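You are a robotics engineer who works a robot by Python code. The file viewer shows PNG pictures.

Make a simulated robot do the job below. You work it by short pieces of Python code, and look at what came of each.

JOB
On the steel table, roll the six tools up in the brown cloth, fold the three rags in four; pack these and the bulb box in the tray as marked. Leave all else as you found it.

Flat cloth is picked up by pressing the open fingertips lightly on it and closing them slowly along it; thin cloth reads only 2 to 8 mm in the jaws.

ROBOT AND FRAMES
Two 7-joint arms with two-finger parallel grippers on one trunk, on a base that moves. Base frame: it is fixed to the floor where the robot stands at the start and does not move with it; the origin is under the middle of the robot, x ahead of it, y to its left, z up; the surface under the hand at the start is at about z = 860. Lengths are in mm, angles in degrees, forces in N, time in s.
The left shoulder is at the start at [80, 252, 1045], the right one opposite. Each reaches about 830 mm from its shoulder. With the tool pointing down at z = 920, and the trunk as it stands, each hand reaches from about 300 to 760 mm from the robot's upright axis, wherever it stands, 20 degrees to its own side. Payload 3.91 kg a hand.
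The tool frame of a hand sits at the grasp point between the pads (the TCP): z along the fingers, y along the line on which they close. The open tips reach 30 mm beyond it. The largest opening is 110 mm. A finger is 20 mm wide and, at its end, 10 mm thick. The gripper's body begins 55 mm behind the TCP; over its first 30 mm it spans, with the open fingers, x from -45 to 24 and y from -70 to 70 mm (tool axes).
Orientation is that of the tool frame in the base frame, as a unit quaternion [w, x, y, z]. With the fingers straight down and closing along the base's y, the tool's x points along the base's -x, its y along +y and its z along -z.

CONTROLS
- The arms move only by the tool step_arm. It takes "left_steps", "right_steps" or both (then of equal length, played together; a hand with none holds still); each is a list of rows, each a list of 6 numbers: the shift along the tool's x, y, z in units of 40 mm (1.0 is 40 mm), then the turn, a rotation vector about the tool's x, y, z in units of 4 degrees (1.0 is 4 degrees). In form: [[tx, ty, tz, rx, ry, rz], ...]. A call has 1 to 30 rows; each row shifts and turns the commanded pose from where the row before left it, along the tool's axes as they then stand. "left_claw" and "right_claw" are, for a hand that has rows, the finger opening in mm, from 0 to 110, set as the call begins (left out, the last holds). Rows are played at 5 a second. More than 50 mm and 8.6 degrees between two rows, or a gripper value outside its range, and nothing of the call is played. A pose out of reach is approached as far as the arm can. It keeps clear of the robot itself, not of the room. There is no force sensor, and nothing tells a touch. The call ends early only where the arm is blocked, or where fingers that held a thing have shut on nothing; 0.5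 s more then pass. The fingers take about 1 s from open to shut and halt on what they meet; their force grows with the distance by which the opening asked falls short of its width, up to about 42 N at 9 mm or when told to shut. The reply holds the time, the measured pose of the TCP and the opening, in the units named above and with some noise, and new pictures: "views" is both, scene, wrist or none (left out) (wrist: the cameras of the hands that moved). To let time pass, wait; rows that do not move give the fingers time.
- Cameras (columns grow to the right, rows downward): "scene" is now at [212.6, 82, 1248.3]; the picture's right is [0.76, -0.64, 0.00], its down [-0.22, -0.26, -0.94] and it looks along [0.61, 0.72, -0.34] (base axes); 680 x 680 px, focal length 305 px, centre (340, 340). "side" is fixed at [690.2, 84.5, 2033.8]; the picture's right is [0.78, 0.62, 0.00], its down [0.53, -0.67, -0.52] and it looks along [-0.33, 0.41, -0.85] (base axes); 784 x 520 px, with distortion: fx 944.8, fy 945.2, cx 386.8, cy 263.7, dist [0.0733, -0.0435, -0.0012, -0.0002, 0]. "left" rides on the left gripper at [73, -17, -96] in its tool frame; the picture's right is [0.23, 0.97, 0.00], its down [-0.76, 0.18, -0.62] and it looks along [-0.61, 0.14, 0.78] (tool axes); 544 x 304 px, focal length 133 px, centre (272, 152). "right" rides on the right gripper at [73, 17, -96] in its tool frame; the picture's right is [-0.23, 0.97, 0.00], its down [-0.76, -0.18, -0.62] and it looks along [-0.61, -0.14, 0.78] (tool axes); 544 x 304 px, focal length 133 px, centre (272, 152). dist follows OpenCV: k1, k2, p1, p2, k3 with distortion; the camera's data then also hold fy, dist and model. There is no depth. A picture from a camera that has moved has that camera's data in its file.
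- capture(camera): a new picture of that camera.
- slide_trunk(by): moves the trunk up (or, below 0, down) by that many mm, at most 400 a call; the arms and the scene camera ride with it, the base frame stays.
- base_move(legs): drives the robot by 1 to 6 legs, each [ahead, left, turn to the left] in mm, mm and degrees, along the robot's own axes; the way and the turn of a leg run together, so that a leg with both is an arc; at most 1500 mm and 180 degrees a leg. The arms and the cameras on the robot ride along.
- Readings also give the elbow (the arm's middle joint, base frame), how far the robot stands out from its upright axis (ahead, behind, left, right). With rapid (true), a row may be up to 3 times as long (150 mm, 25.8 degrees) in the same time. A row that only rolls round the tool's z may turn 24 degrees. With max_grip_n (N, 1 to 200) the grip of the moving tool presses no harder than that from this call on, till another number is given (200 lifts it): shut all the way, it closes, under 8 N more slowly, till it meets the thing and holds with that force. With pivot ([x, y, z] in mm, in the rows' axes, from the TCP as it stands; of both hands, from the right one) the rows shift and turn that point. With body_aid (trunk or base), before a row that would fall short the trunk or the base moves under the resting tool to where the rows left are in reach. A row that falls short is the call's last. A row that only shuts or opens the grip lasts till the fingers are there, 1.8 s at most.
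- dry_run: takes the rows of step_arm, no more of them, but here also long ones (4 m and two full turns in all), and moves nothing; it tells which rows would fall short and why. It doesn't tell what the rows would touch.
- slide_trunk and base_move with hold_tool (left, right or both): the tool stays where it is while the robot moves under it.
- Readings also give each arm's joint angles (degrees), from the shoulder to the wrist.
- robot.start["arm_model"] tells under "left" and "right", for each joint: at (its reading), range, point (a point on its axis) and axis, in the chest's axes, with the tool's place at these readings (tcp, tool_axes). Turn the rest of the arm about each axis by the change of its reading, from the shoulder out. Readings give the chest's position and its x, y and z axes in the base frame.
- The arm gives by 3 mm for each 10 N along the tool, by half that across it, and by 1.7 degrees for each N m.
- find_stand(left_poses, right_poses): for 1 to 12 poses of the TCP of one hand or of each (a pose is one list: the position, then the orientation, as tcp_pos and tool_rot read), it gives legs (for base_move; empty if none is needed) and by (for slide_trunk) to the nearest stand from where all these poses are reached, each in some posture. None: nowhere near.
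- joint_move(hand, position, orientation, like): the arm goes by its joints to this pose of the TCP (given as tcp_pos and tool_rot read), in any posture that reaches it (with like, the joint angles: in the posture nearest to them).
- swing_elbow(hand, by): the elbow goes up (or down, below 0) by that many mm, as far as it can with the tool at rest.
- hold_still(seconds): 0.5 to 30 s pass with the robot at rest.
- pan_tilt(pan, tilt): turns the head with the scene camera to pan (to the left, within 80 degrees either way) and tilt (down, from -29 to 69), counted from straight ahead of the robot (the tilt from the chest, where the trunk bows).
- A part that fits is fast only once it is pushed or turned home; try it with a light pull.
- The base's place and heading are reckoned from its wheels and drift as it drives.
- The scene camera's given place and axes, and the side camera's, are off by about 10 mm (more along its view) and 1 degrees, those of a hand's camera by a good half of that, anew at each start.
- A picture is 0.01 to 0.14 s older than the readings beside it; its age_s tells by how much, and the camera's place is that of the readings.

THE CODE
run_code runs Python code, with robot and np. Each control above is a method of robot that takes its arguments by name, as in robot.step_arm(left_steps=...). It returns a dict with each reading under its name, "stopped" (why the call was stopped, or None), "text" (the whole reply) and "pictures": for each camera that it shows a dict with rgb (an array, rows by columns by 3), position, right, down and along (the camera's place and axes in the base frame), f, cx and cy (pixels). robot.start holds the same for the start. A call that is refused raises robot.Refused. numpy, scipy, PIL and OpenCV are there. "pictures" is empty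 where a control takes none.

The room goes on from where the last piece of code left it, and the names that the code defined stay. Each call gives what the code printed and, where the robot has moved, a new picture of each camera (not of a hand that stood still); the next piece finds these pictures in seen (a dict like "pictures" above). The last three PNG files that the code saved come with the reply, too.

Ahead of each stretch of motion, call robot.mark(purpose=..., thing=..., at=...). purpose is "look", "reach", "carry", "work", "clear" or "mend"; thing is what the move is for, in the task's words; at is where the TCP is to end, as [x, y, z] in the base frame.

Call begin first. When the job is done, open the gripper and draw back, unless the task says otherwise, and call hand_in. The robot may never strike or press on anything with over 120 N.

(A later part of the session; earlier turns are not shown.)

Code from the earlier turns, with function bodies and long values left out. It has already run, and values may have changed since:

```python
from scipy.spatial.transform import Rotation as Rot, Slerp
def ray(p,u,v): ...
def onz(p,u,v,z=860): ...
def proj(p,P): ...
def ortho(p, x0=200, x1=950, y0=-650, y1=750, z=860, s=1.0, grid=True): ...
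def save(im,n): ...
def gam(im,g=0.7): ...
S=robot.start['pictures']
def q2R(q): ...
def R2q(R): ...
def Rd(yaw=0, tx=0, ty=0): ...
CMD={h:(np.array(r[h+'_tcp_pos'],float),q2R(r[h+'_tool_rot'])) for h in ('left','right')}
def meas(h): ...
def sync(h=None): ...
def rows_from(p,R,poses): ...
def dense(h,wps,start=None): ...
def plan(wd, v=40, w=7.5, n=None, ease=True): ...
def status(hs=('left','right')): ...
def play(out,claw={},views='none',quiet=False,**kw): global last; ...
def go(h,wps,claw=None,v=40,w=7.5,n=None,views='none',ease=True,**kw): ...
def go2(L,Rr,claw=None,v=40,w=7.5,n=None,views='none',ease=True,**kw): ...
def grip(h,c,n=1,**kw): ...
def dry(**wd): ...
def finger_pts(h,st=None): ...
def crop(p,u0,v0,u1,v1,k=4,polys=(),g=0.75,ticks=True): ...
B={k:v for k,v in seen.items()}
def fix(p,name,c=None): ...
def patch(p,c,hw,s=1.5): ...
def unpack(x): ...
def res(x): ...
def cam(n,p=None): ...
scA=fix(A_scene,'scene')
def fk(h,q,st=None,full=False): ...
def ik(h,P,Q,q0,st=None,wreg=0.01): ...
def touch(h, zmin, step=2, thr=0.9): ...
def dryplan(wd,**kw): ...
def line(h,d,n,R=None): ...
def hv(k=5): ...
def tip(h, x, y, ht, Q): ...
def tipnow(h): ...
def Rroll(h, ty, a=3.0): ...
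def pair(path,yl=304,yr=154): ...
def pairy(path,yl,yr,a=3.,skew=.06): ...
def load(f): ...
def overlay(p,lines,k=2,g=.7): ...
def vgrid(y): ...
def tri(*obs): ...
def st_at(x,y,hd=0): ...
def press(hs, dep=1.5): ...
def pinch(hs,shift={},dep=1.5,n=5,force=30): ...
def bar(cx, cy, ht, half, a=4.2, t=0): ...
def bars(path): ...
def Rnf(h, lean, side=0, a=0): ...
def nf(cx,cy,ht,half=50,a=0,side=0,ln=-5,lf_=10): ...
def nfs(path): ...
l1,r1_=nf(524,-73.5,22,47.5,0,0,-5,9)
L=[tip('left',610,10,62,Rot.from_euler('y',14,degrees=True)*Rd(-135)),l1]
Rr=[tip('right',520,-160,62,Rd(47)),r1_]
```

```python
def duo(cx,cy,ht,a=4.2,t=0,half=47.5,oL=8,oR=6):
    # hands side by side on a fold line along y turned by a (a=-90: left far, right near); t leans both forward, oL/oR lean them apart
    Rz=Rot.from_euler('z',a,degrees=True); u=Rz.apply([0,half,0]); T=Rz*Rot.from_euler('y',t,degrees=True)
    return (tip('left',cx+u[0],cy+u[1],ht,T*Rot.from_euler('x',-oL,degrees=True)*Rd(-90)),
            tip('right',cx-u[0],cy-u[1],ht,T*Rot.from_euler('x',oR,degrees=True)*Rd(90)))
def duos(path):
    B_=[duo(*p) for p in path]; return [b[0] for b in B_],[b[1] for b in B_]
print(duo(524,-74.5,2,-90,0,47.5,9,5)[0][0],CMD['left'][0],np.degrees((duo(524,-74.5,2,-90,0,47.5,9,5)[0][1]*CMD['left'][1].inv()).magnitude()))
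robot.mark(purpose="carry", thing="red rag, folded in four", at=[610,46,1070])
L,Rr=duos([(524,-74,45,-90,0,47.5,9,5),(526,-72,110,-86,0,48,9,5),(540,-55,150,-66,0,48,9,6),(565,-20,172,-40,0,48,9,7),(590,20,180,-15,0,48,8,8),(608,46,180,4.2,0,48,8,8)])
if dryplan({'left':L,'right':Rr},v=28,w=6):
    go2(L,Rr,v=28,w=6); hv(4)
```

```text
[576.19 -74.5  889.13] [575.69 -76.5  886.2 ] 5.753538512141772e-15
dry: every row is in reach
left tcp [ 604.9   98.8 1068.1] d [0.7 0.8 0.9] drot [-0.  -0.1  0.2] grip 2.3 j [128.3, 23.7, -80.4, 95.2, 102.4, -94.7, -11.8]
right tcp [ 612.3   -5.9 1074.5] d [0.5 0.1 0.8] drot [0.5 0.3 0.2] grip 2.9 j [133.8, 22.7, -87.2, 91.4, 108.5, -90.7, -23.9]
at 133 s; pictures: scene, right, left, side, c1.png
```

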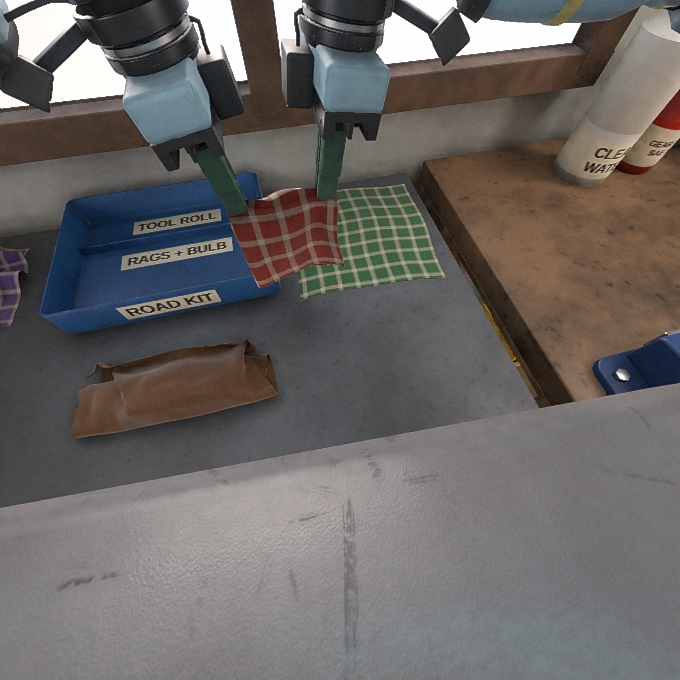

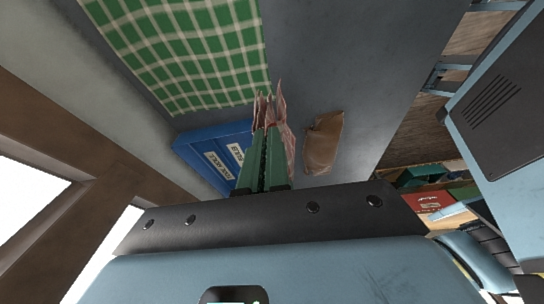

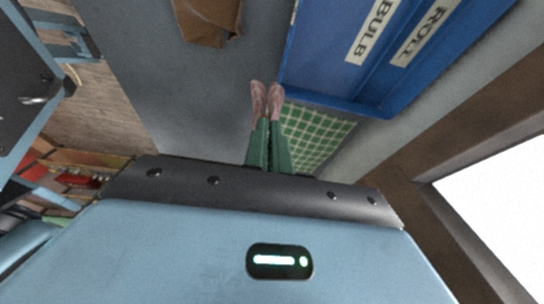

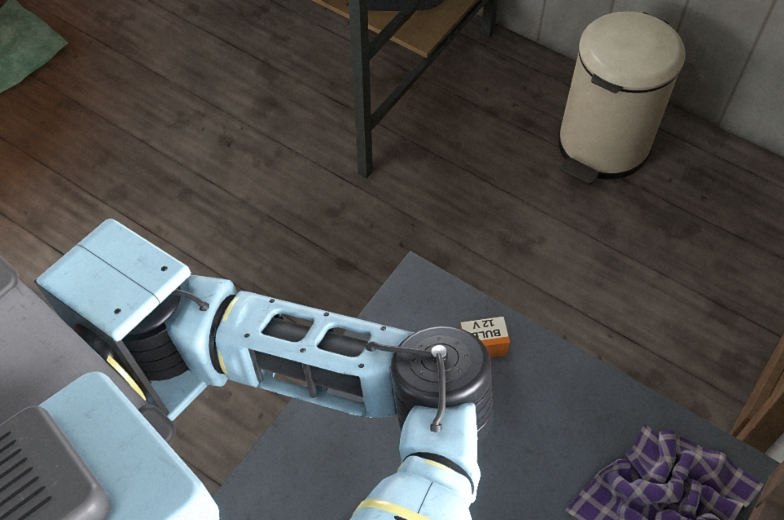

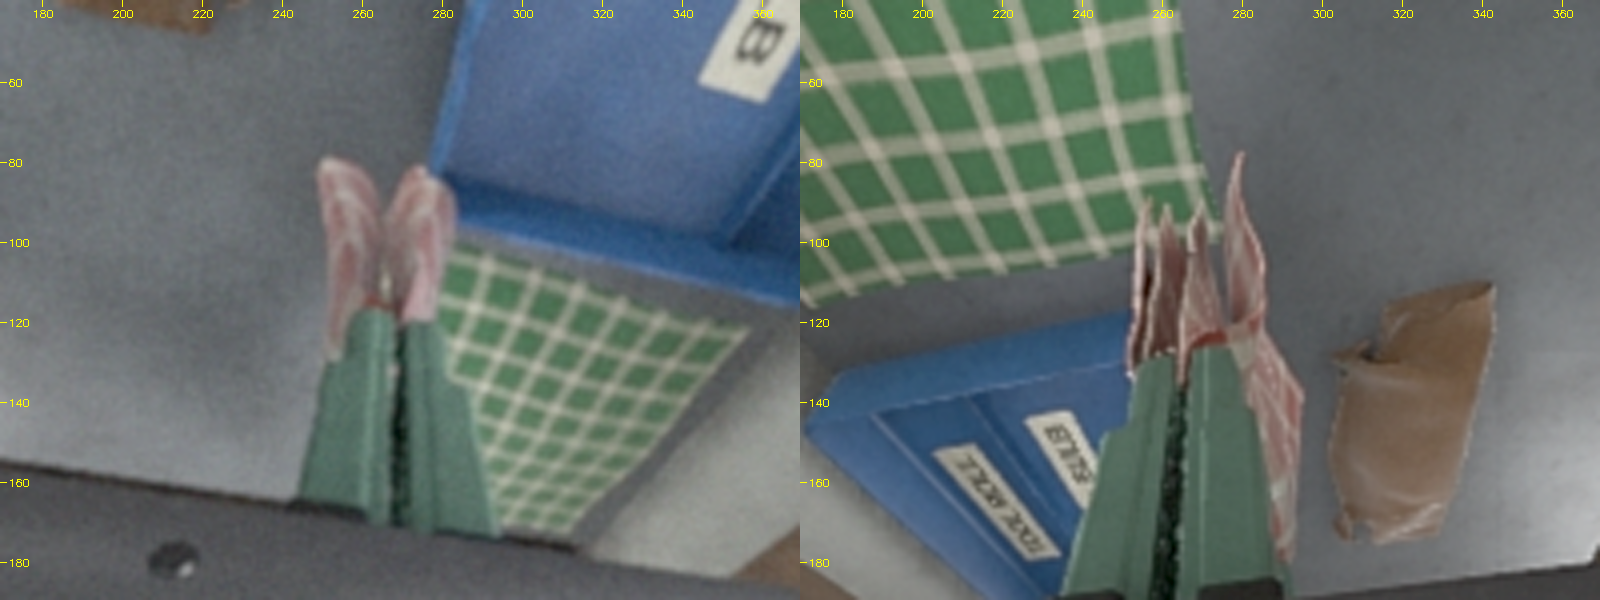

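```python
robot.mark(purpose="carry", thing="red rag, folded in four", at=[620,160,1070])
last=robot.base_move(legs=[[15,114,0]]); print(last['robot x, y, heading'],last.get('cut short')); sync(); status()
sc=cam('scene'); save(np.hstack([gam(ortho(sc,560,900,40,440,915,2.2)),gam(ortho(sc,560,900,40,440,864,2.2))]),'o1')
print(tipnow('left'),tipnow('right'))
```

```text
[123.8, 156.7, 0.3] None
left tcp [ 619.8  212.8 1067.6] d [0. 0. 0.] drot [0. 0. 0.] grip 2.3 j [128.2, 23.7, -80.3, 95.2, 102.5, -94.7, -12.0]
right tcp [ 627.8  108.3 1074.2] d [0. 0. 0.] drot [0. 0. 0.] grip 2.9 j [133.7, 22.8, -87.2, 91.5, 108.5, -90.7, -23.9]
[620.09 208.54 180.41] [627.33 112.73 180.53]
at 136 s; pictures: scene, right, left, side, o1.png
```

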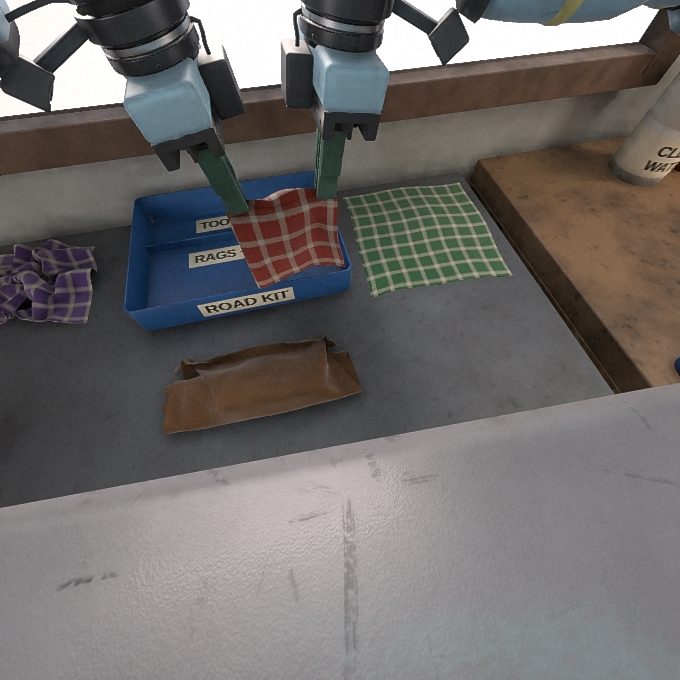

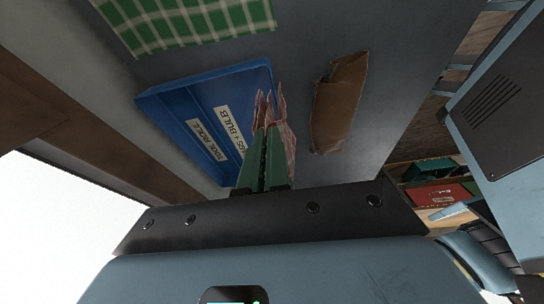

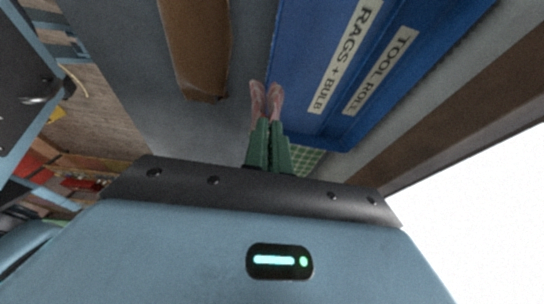

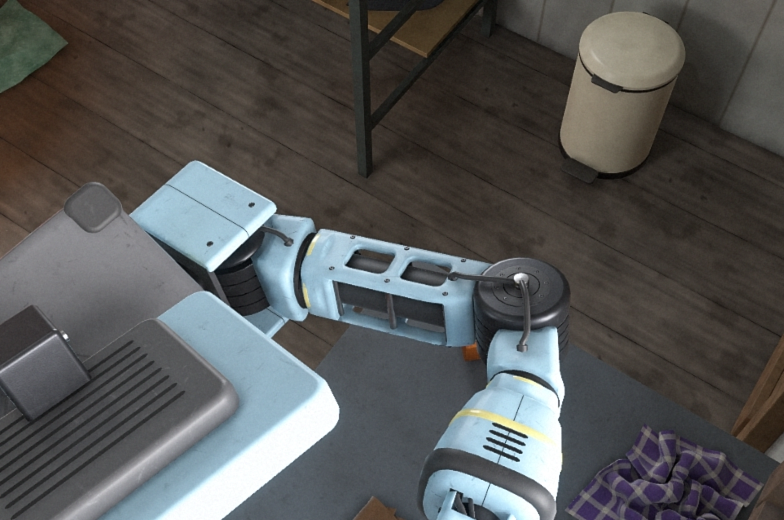

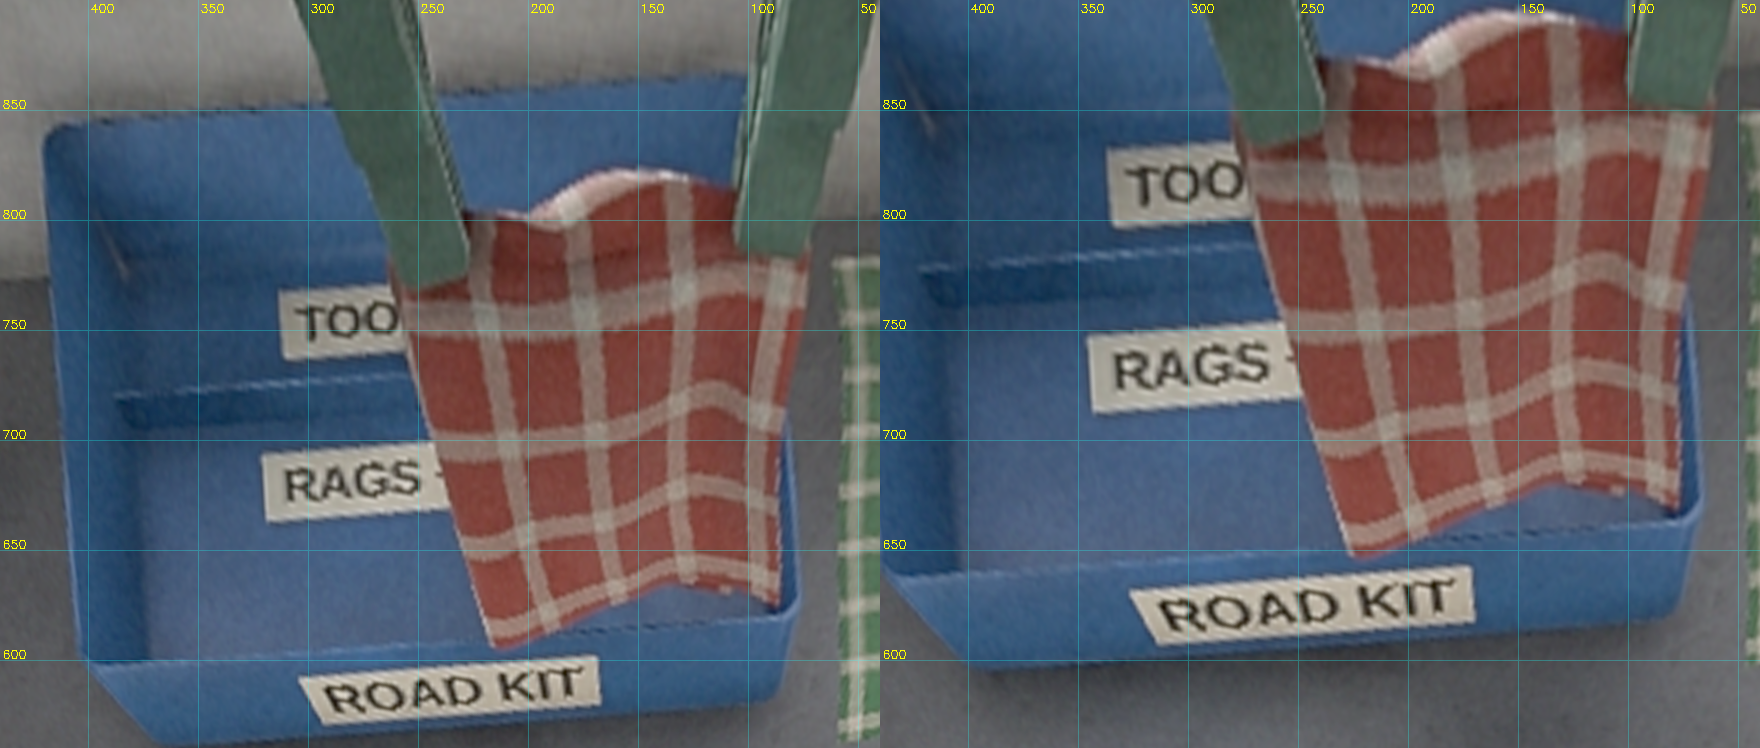

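```python
def comb(cy,hend=12,half=48.5,tend=8,xe=756):
    dx=-(cy-160)*.073
    return [(596+dx,cy,162,4.2,0,half,8,8),(600+dx,cy,136,4.2,0,half,8,8),(650+dx,cy+1,112,4.2,2,half,8,8),(695+dx,cy+2,88,4.2,4,half,8,8),(725+dx,cy+3,hend+46,4.2,6,half,8,8),(747+dx,cy+3,hend+16,4.2,tend,half,8,8),(xe+dx,cy+3,hend,4.2,tend,half,8,8)]
L,Rr=duos(comb(160))
L2,R2=duos([(758,163,14,4.2,8,48.5,8,8),(772,164,22,4.2,5,48.5,8,8),(772,164,45,4.2,0,50,8,8)])
if dryplan({'left':L+L2,'right':Rr+R2},v=24):
    go2(L,Rr,v=18); hv(4); save(crop(cam('scene'),180,160,380,330,6),'c2')
```

```text
dry: every row is in reach
left tcp [753.9 214.1 901.5] d [-2.4 -1.7  2.6] drot [-0.3 -2.3 -0.3] grip 2.3 j [112.6, 8.1, -85.6, 50.4, 93.8, -87.3, -44.0]
right tcp [761.8 110.7 908.6] d [-2.2 -0.1  3.2] drot [ 0.7 -2.4 -0. ] grip 2.9 j [116.4, 3.8, -93.3, 42.9, 101.6, -86.3, -55.3]
at 140 s; pictures: scene, right, left, side, c1.png, c2.png
```

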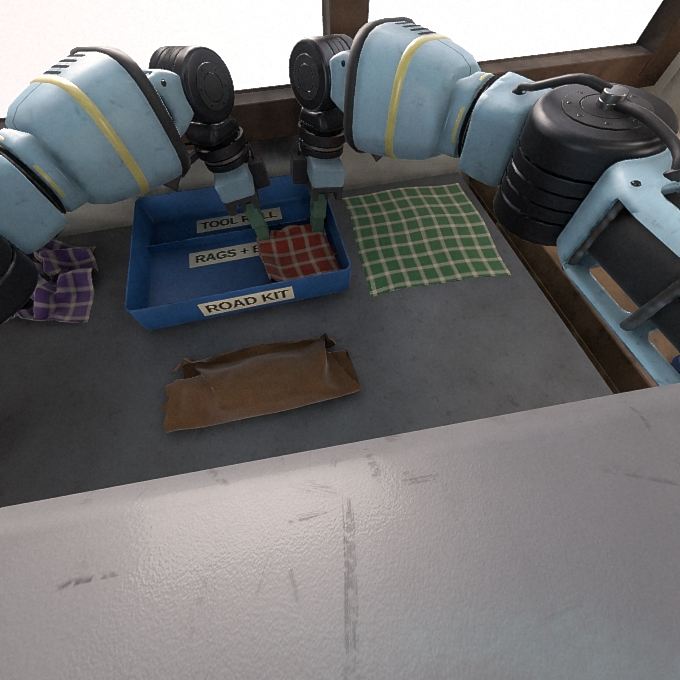

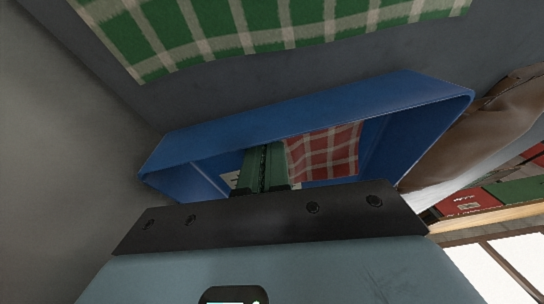

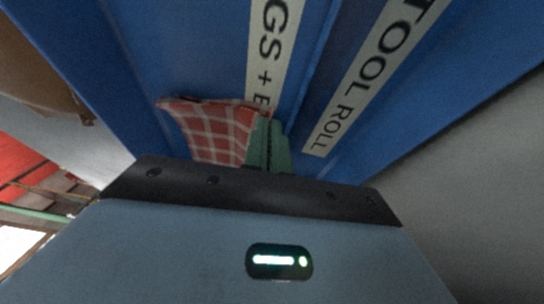

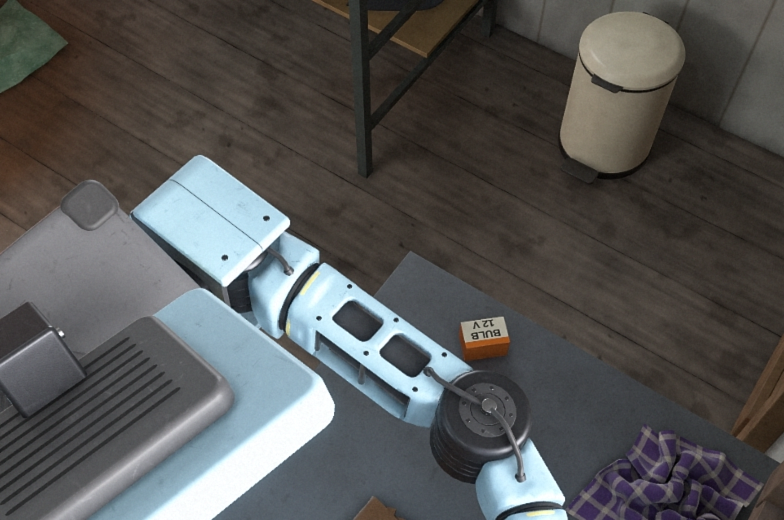

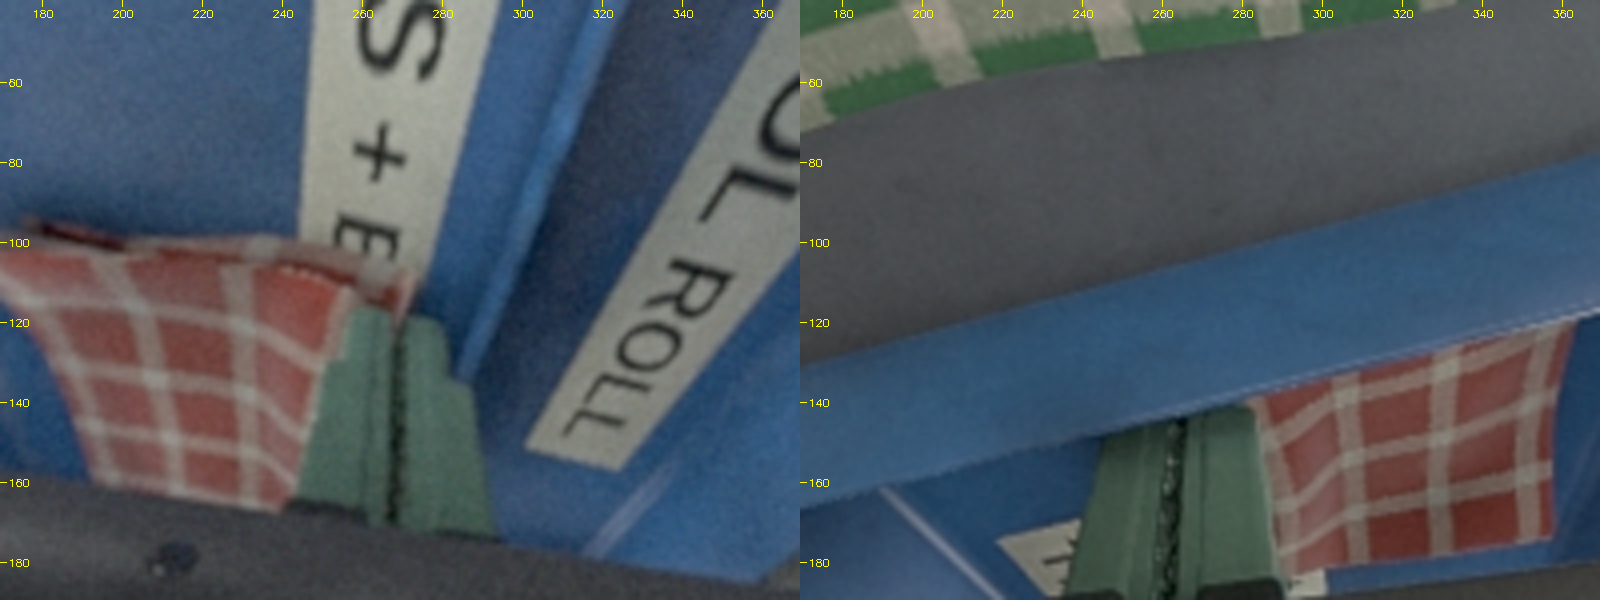

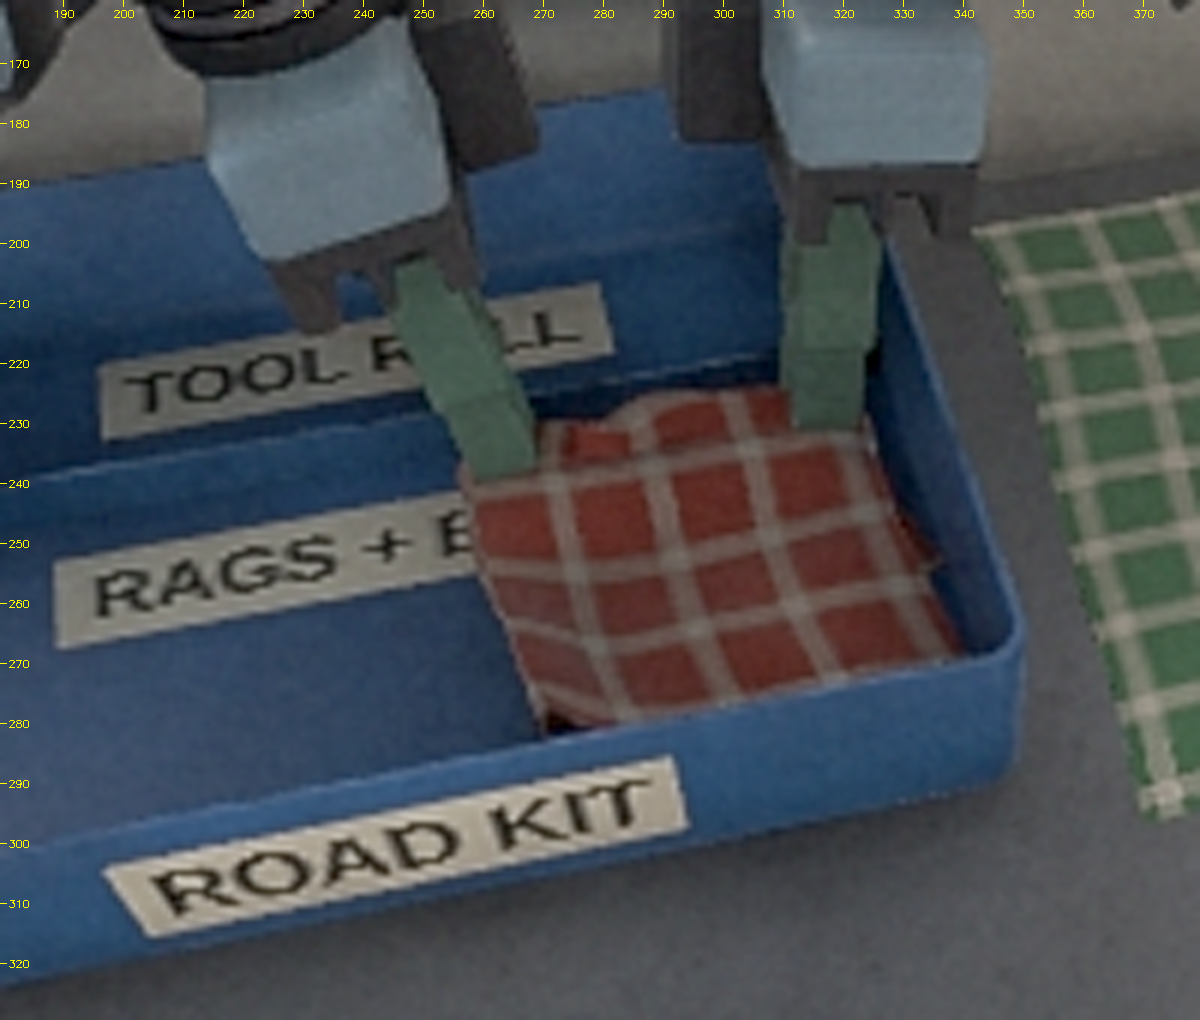

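```python
robot.mark(purpose="mend", thing="red rag: ease the hands off what they touch", at=[752,163,900])
L,Rr=duos([(753,163,12,4.2,0,48.5,8,8)]); go2(L,Rr,n=3)
scB=fix(B['scene'],'scene')
save(np.vstack([crop(scA,0,90,400,230,4),crop(scB,130,90,530,230,4)]),'c2')
```

```text
left tcp [749.5 214.8 900.3] d [ 0.4 -0.7  1.1] drot [-0.1 -0.2 -0.1] grip 2.3 j [114.1, 12.8, -88.8, 62.1, 91.1, -81.7, -37.1]
right tcp [757.4 110.4 906.5] d [ 0.5 -0.1  0.8] drot [-0.1 -0.1  0. ] grip 2.9 j [117.3, 9.5, -94.1, 56.3, 97.5, -80.7, -48.0]
at 141 s; pictures: scene, right, left, side, c2.png
```

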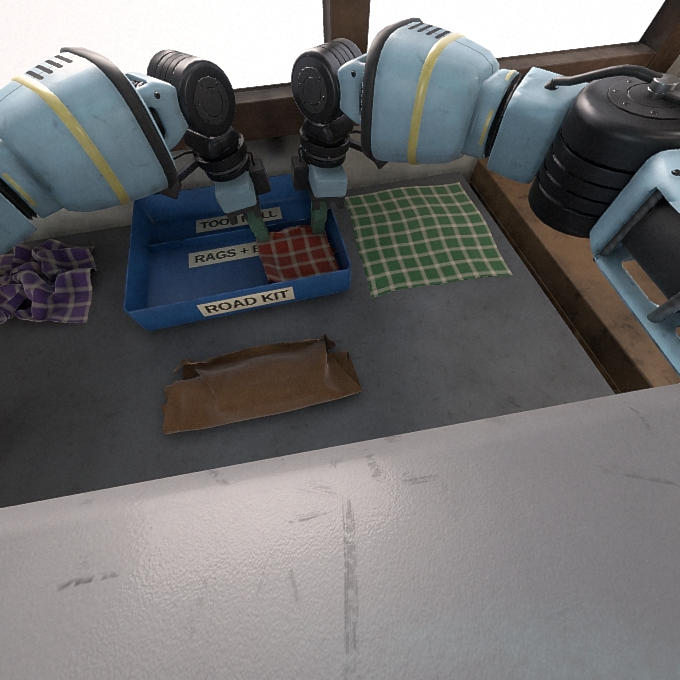

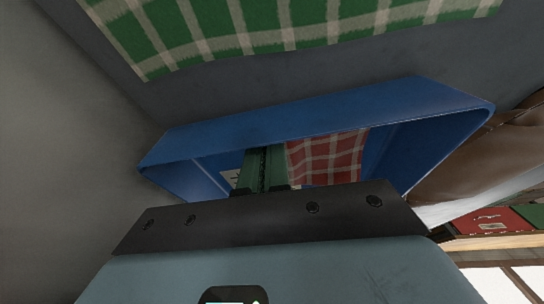

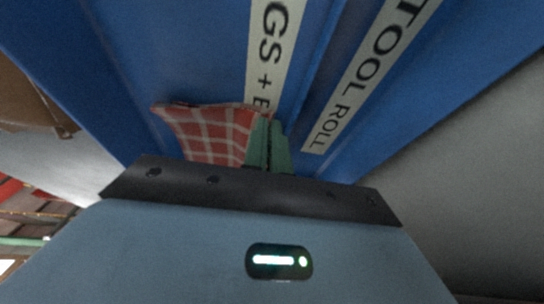

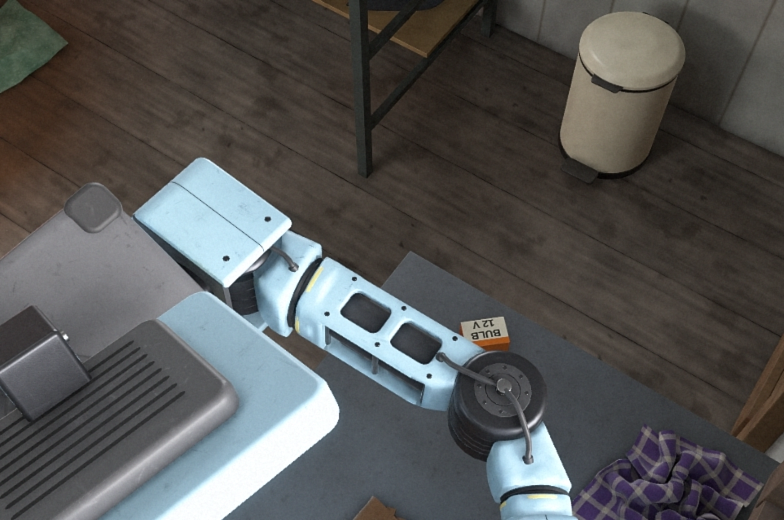

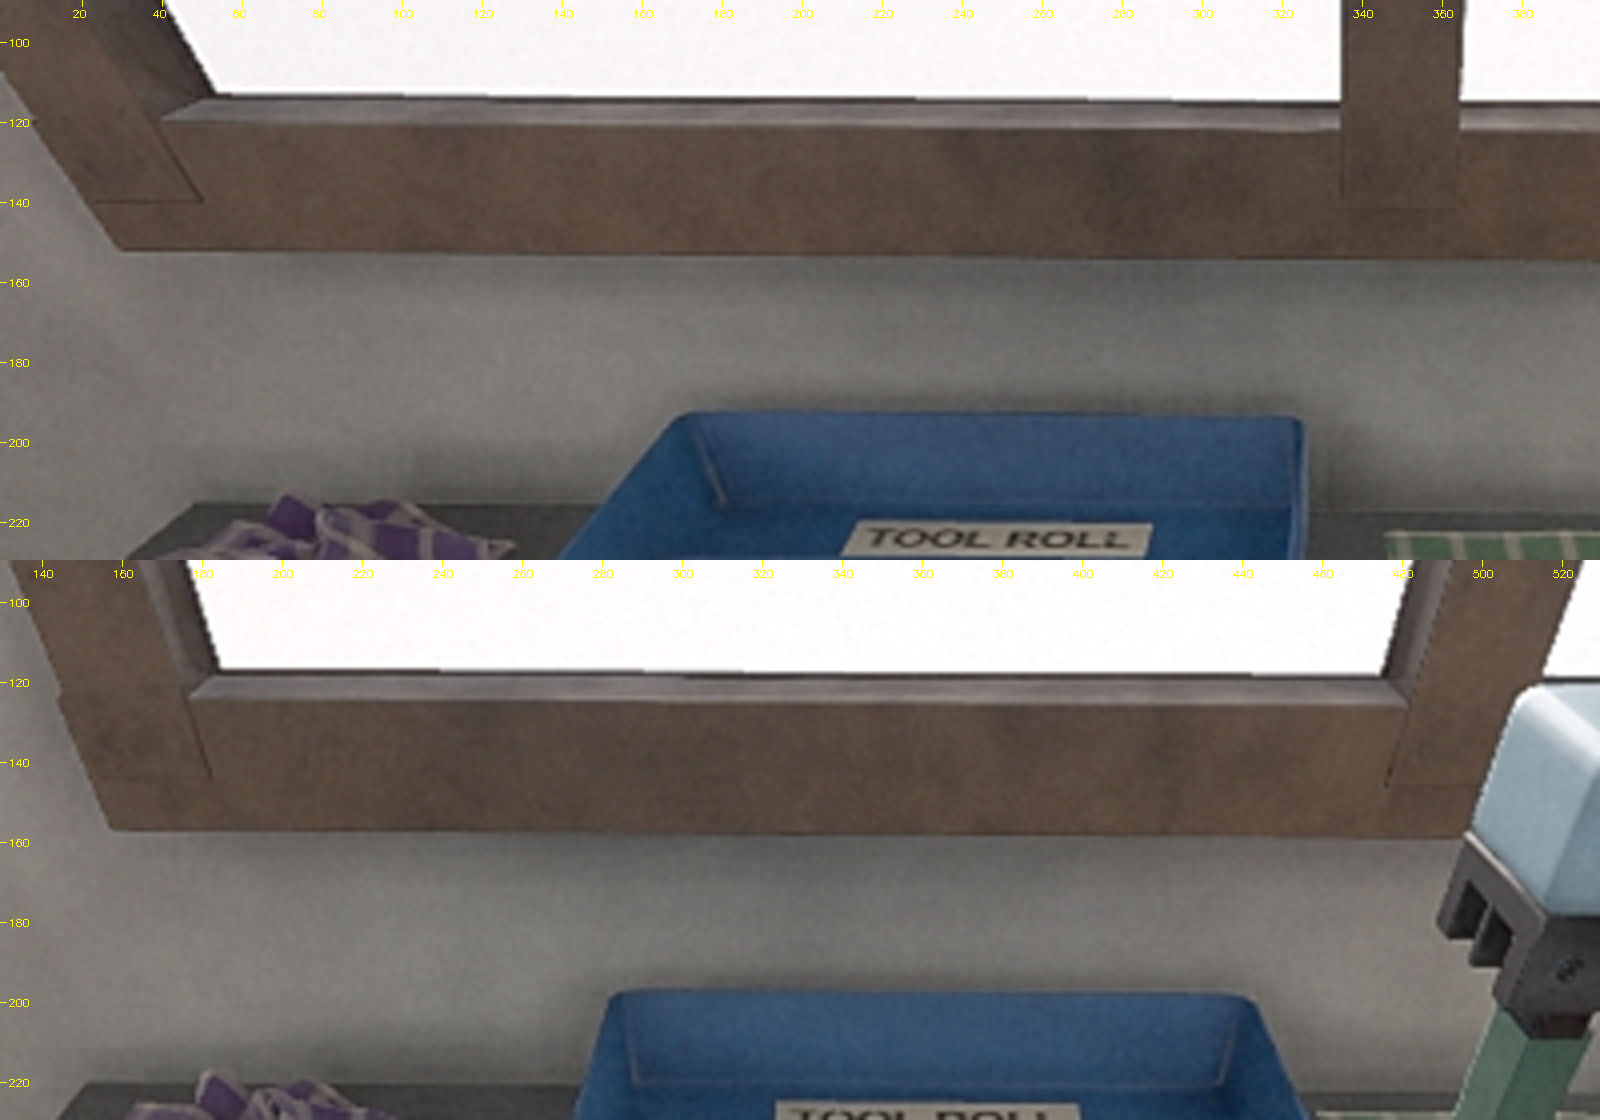

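```python
sc0=fix(S['scene'],'scene')
print('frame lower left',tri((scA,29,152),(scB,157,156.5),(sc0,375,327)))
print('inner lower left',tri((scA,40,120),(scB,176.5,124),(sc0,392,315)))
print('inner lower right',tri((scA,334.5,122),(scB,481.5,126)))
print('glass lower left',tri((scA,53,112.5),(scB,184,116.5),(sc0,401,311)))
print('table far left',tri((scA,48,215.5),(scB,151,220)))
```

```text
frame lower left (array([ 789.85,  620.3 , 1003.26]), [array([ 0.4, -0.2]), array([0.2, 0.1]), array([-0.4, -0. ])])
inner lower left (array([ 794.92,  566.42, 1050.12]), [array([0.1, 0.8]), array([0.7, 1.1]), array([ 0.1, -1. ])])
inner lower right (array([ 826.49,   70.34, 1052.5 ]), [array([ 0. , -0.1]), array([-0. ,  0.1])])
glass lower left (array([ 834.73,  570.63, 1051.65]), [array([0.4, 0.4]), array([0.4, 0.3]), array([-0.2, -0.5])])
table far left (array([819.84, 715.27, 863.64]), [array([-0.1, -0.3]), array([0. , 0.3])])
at 141 s; pictures: none, as the robot has not moved
```

```python
robot.mark(purpose="clear", thing="red rag in the tray", at=[700,163,985])
L,Rr=duos([(754,163,13,4.2,-1,48.5,8,8),(764,164,18,4.2,-7,48.5,8,8),(762,164,36,4.2,-11,50,8,8),(735,160,75,4.2,-8,58,8,8),(700,150,100,4.2,0,75,6,6)])
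if dryplan({'left':L,'right':Rr},v=14,w=4):
    go2(L[:3],Rr[:3],claw=13,v=8,w=3); go2(L[3:],Rr[3:],v=28,w=5); hv(4); save(crop(cam('scene'),220,190,380,310,8),'c2')
```

```text
dry: every row is in reach
left tcp [753.  217.4 923.2] d [ 0.6 -0.2  0.5] drot [-0.2  0.  -0.1] grip 13.4 j [116.4, 17.3, -89.7, 73.8, 83.0, -76.8, -29.7]
right tcp [760.6 108.8 929.7] d [ 0.3 -0.8  0.5] drot [-0.1 -0.  -0.2] grip 12.7 j [121.0, 15.0, -96.4, 69.6, 91.2, -72.6, -39.9]
left tcp [694.6 227.7 988. ] d [ 0.3 -0.2  0.7] drot [-0.1 -0.  -0.1] grip 13.4 j [122.0, 20.4, -86.5, 80.4, 95.5, -89.9, -25.7]
right tcp [706.3  70.6 994.5] d [ 0.6 -1.5  0.7] drot [ 0.3 -0.2 -0.1] grip 12.7 j [126.5, 21.6, -92.8, 77.8, 101.3, -87.0, -37.9]
at 145 s; pictures: scene, right, left, side, c1.png, c2.png
```

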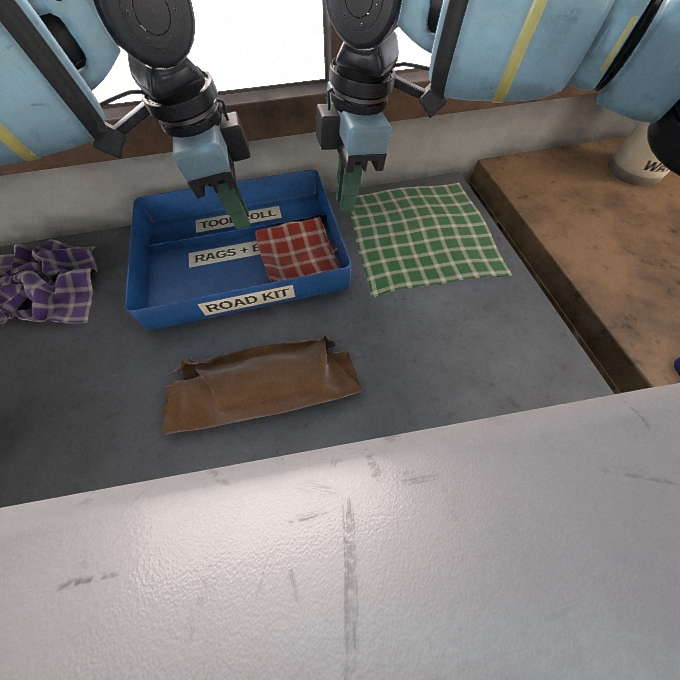

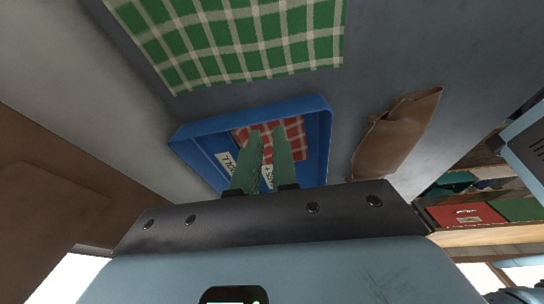

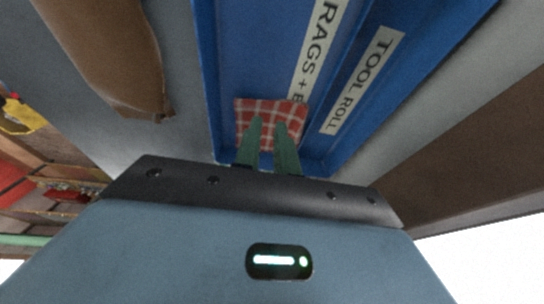

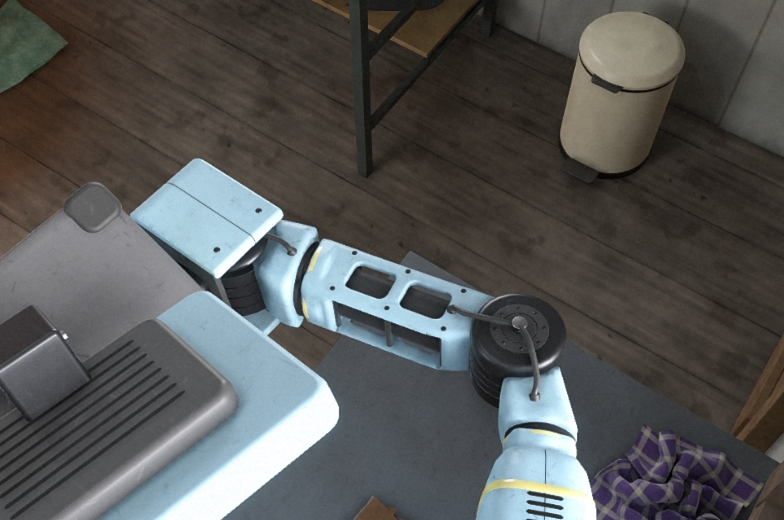

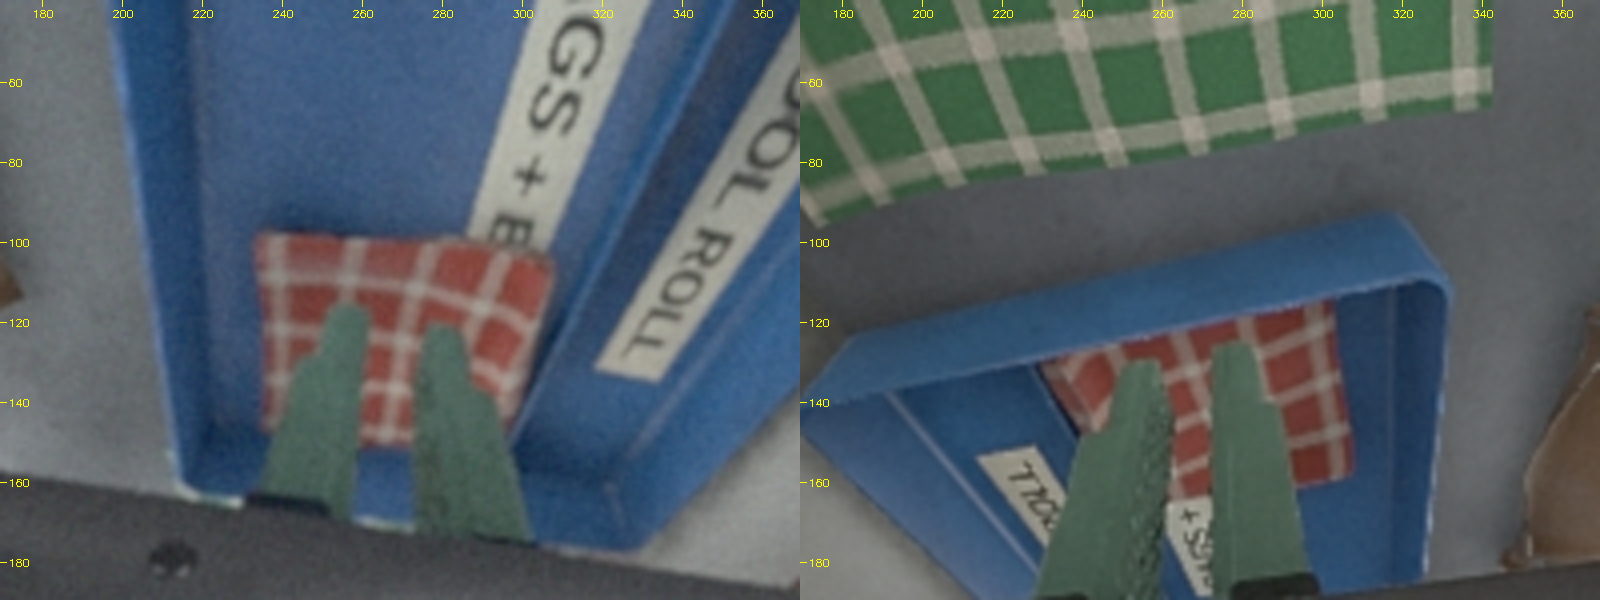

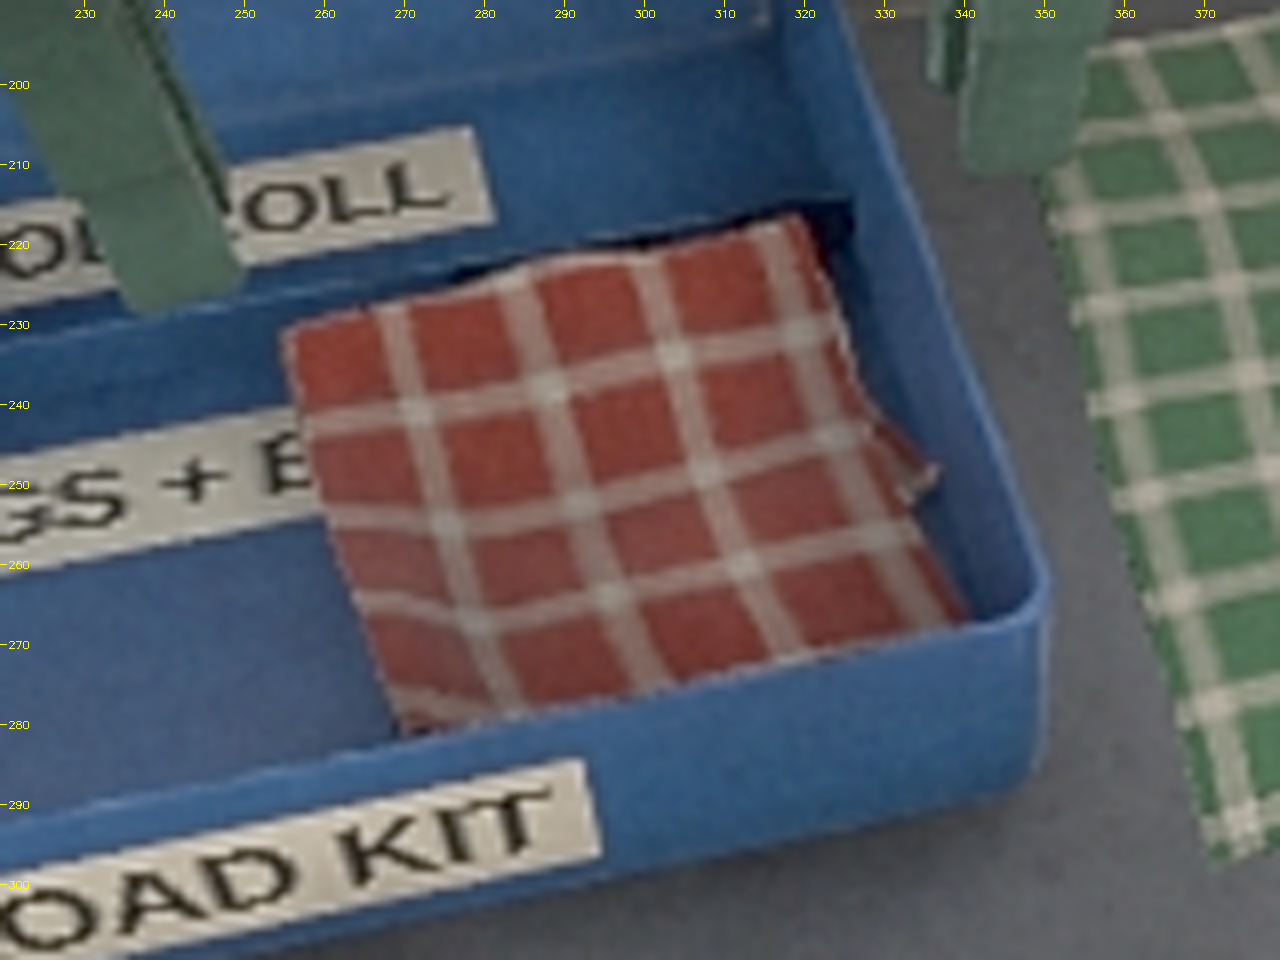

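```python
sc=cam('scene'); lf=cam('left'); rt=cam('right')
print(onz(sc,336.5,248,866),onz(sc,341,267,870))
ims=[sc['rgb'].astype(float)]+[cam('scene')['rgb'].astype(float) for _ in range(5)]
sc['rgb']=np.mean(ims,0).astype(np.uint8)
save(np.hstack([gam(ortho(sc,610,800,60,250,870,4.2),.6),gam(ortho(lf,610,800,60,250,866,4.2),.6)]),'o1')
save(crop(sc,305,215,355,280,14,g=.55),'c2')
```

```text
[713.15  83.84 866.  ] [664.78  84.22 870.  ]
at 145 s; pictures: o1.png, c2.png
```

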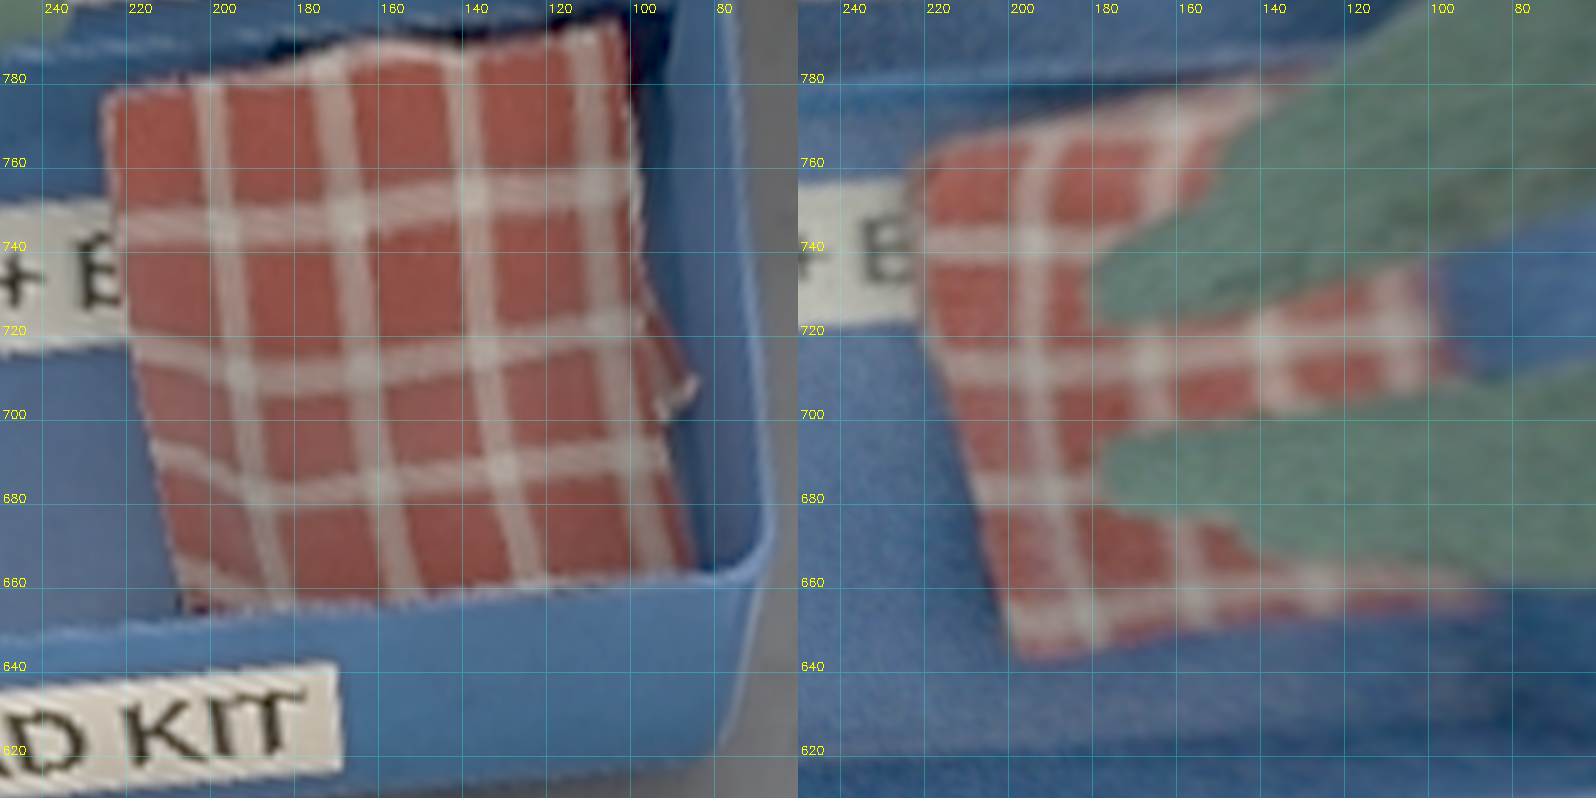

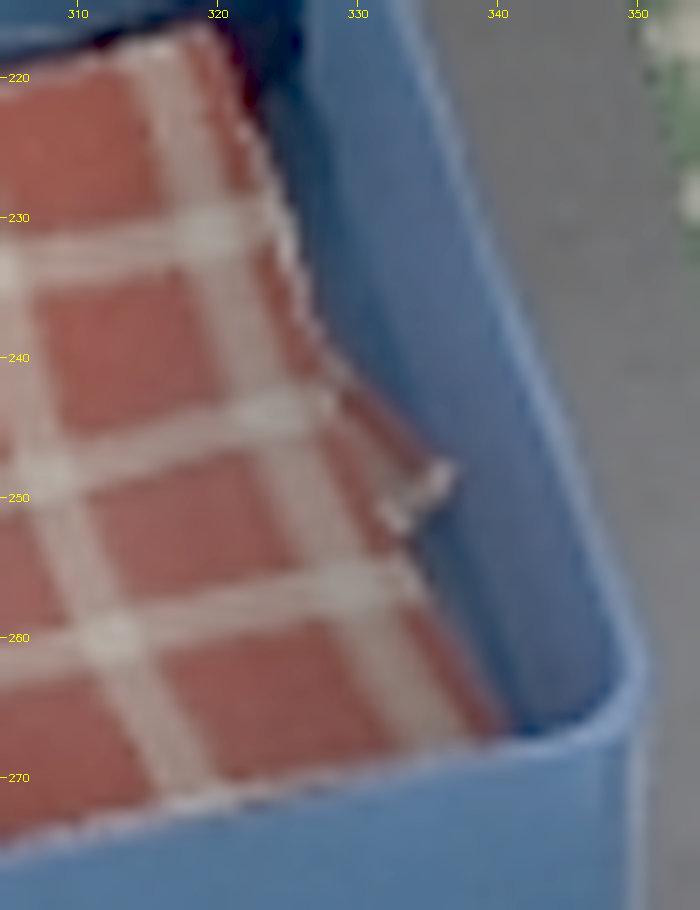

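```python
robot.mark(purpose="mend", thing="red rag: tucked-under corner", at=[750,163,897])
L,Rr=duos([(728,160,65,7,-4,52,8,7),(748,163,32,8.7,-2,46,8,7),(750.5,163,9,8.7,0,45.5,8,7)])
if dryplan({'left':L,'right':Rr},v=25,w=5):
    go2(L,Rr,claw=22,v=25,w=5); touch(['left','right'],885,thr=1.3,step=2); status(); hv(4); save(crop(cam('scene'),220,190,380,310,8),'c2')
```

```text
dry: every row is in reach
left tcp [742.5 212.4 896.5] d [-0.5  0.3  0.3] drot [ 0.3 -0.3 -0.1] grip 22.4 j [113.8, 13.4, -89.7, 64.9, 90.2, -80.8, -30.4]
right tcp [757.8 114.3 905.3] d [-0.1 -0.1  2.5] drot [ 0.1 -0.1  0.1] grip 21.8 j [117.2, 7.8, -94.7, 54.0, 97.9, -81.3, -53.2]
  z [('left', np.float64(894.2), np.float64(894.7))]
  z [('left', np.float64(892.2), np.float64(892.9))]
  z [('left', np.float64(890.2), np.float64(891.8))]
left tcp [743.2 211.8 891.8] d [ 0.2 -0.3  1.6] drot [ 0.2 -0.4 -0.1] grip 22.5 j [113.4, 13.3, -89.7, 64.5, 89.9, -80.4, -30.7]
right tcp [757.7 114.3 905.3] d [-0.2 -0.1  2.5] drot [ 0.1 -0.1  0.1] grip 21.8 j [117.2, 7.9, -94.7, 54.1, 97.8, -81.3, -53.2]
at 148 s; pictures: scene, right, left, side, c1.png, c2.png
```

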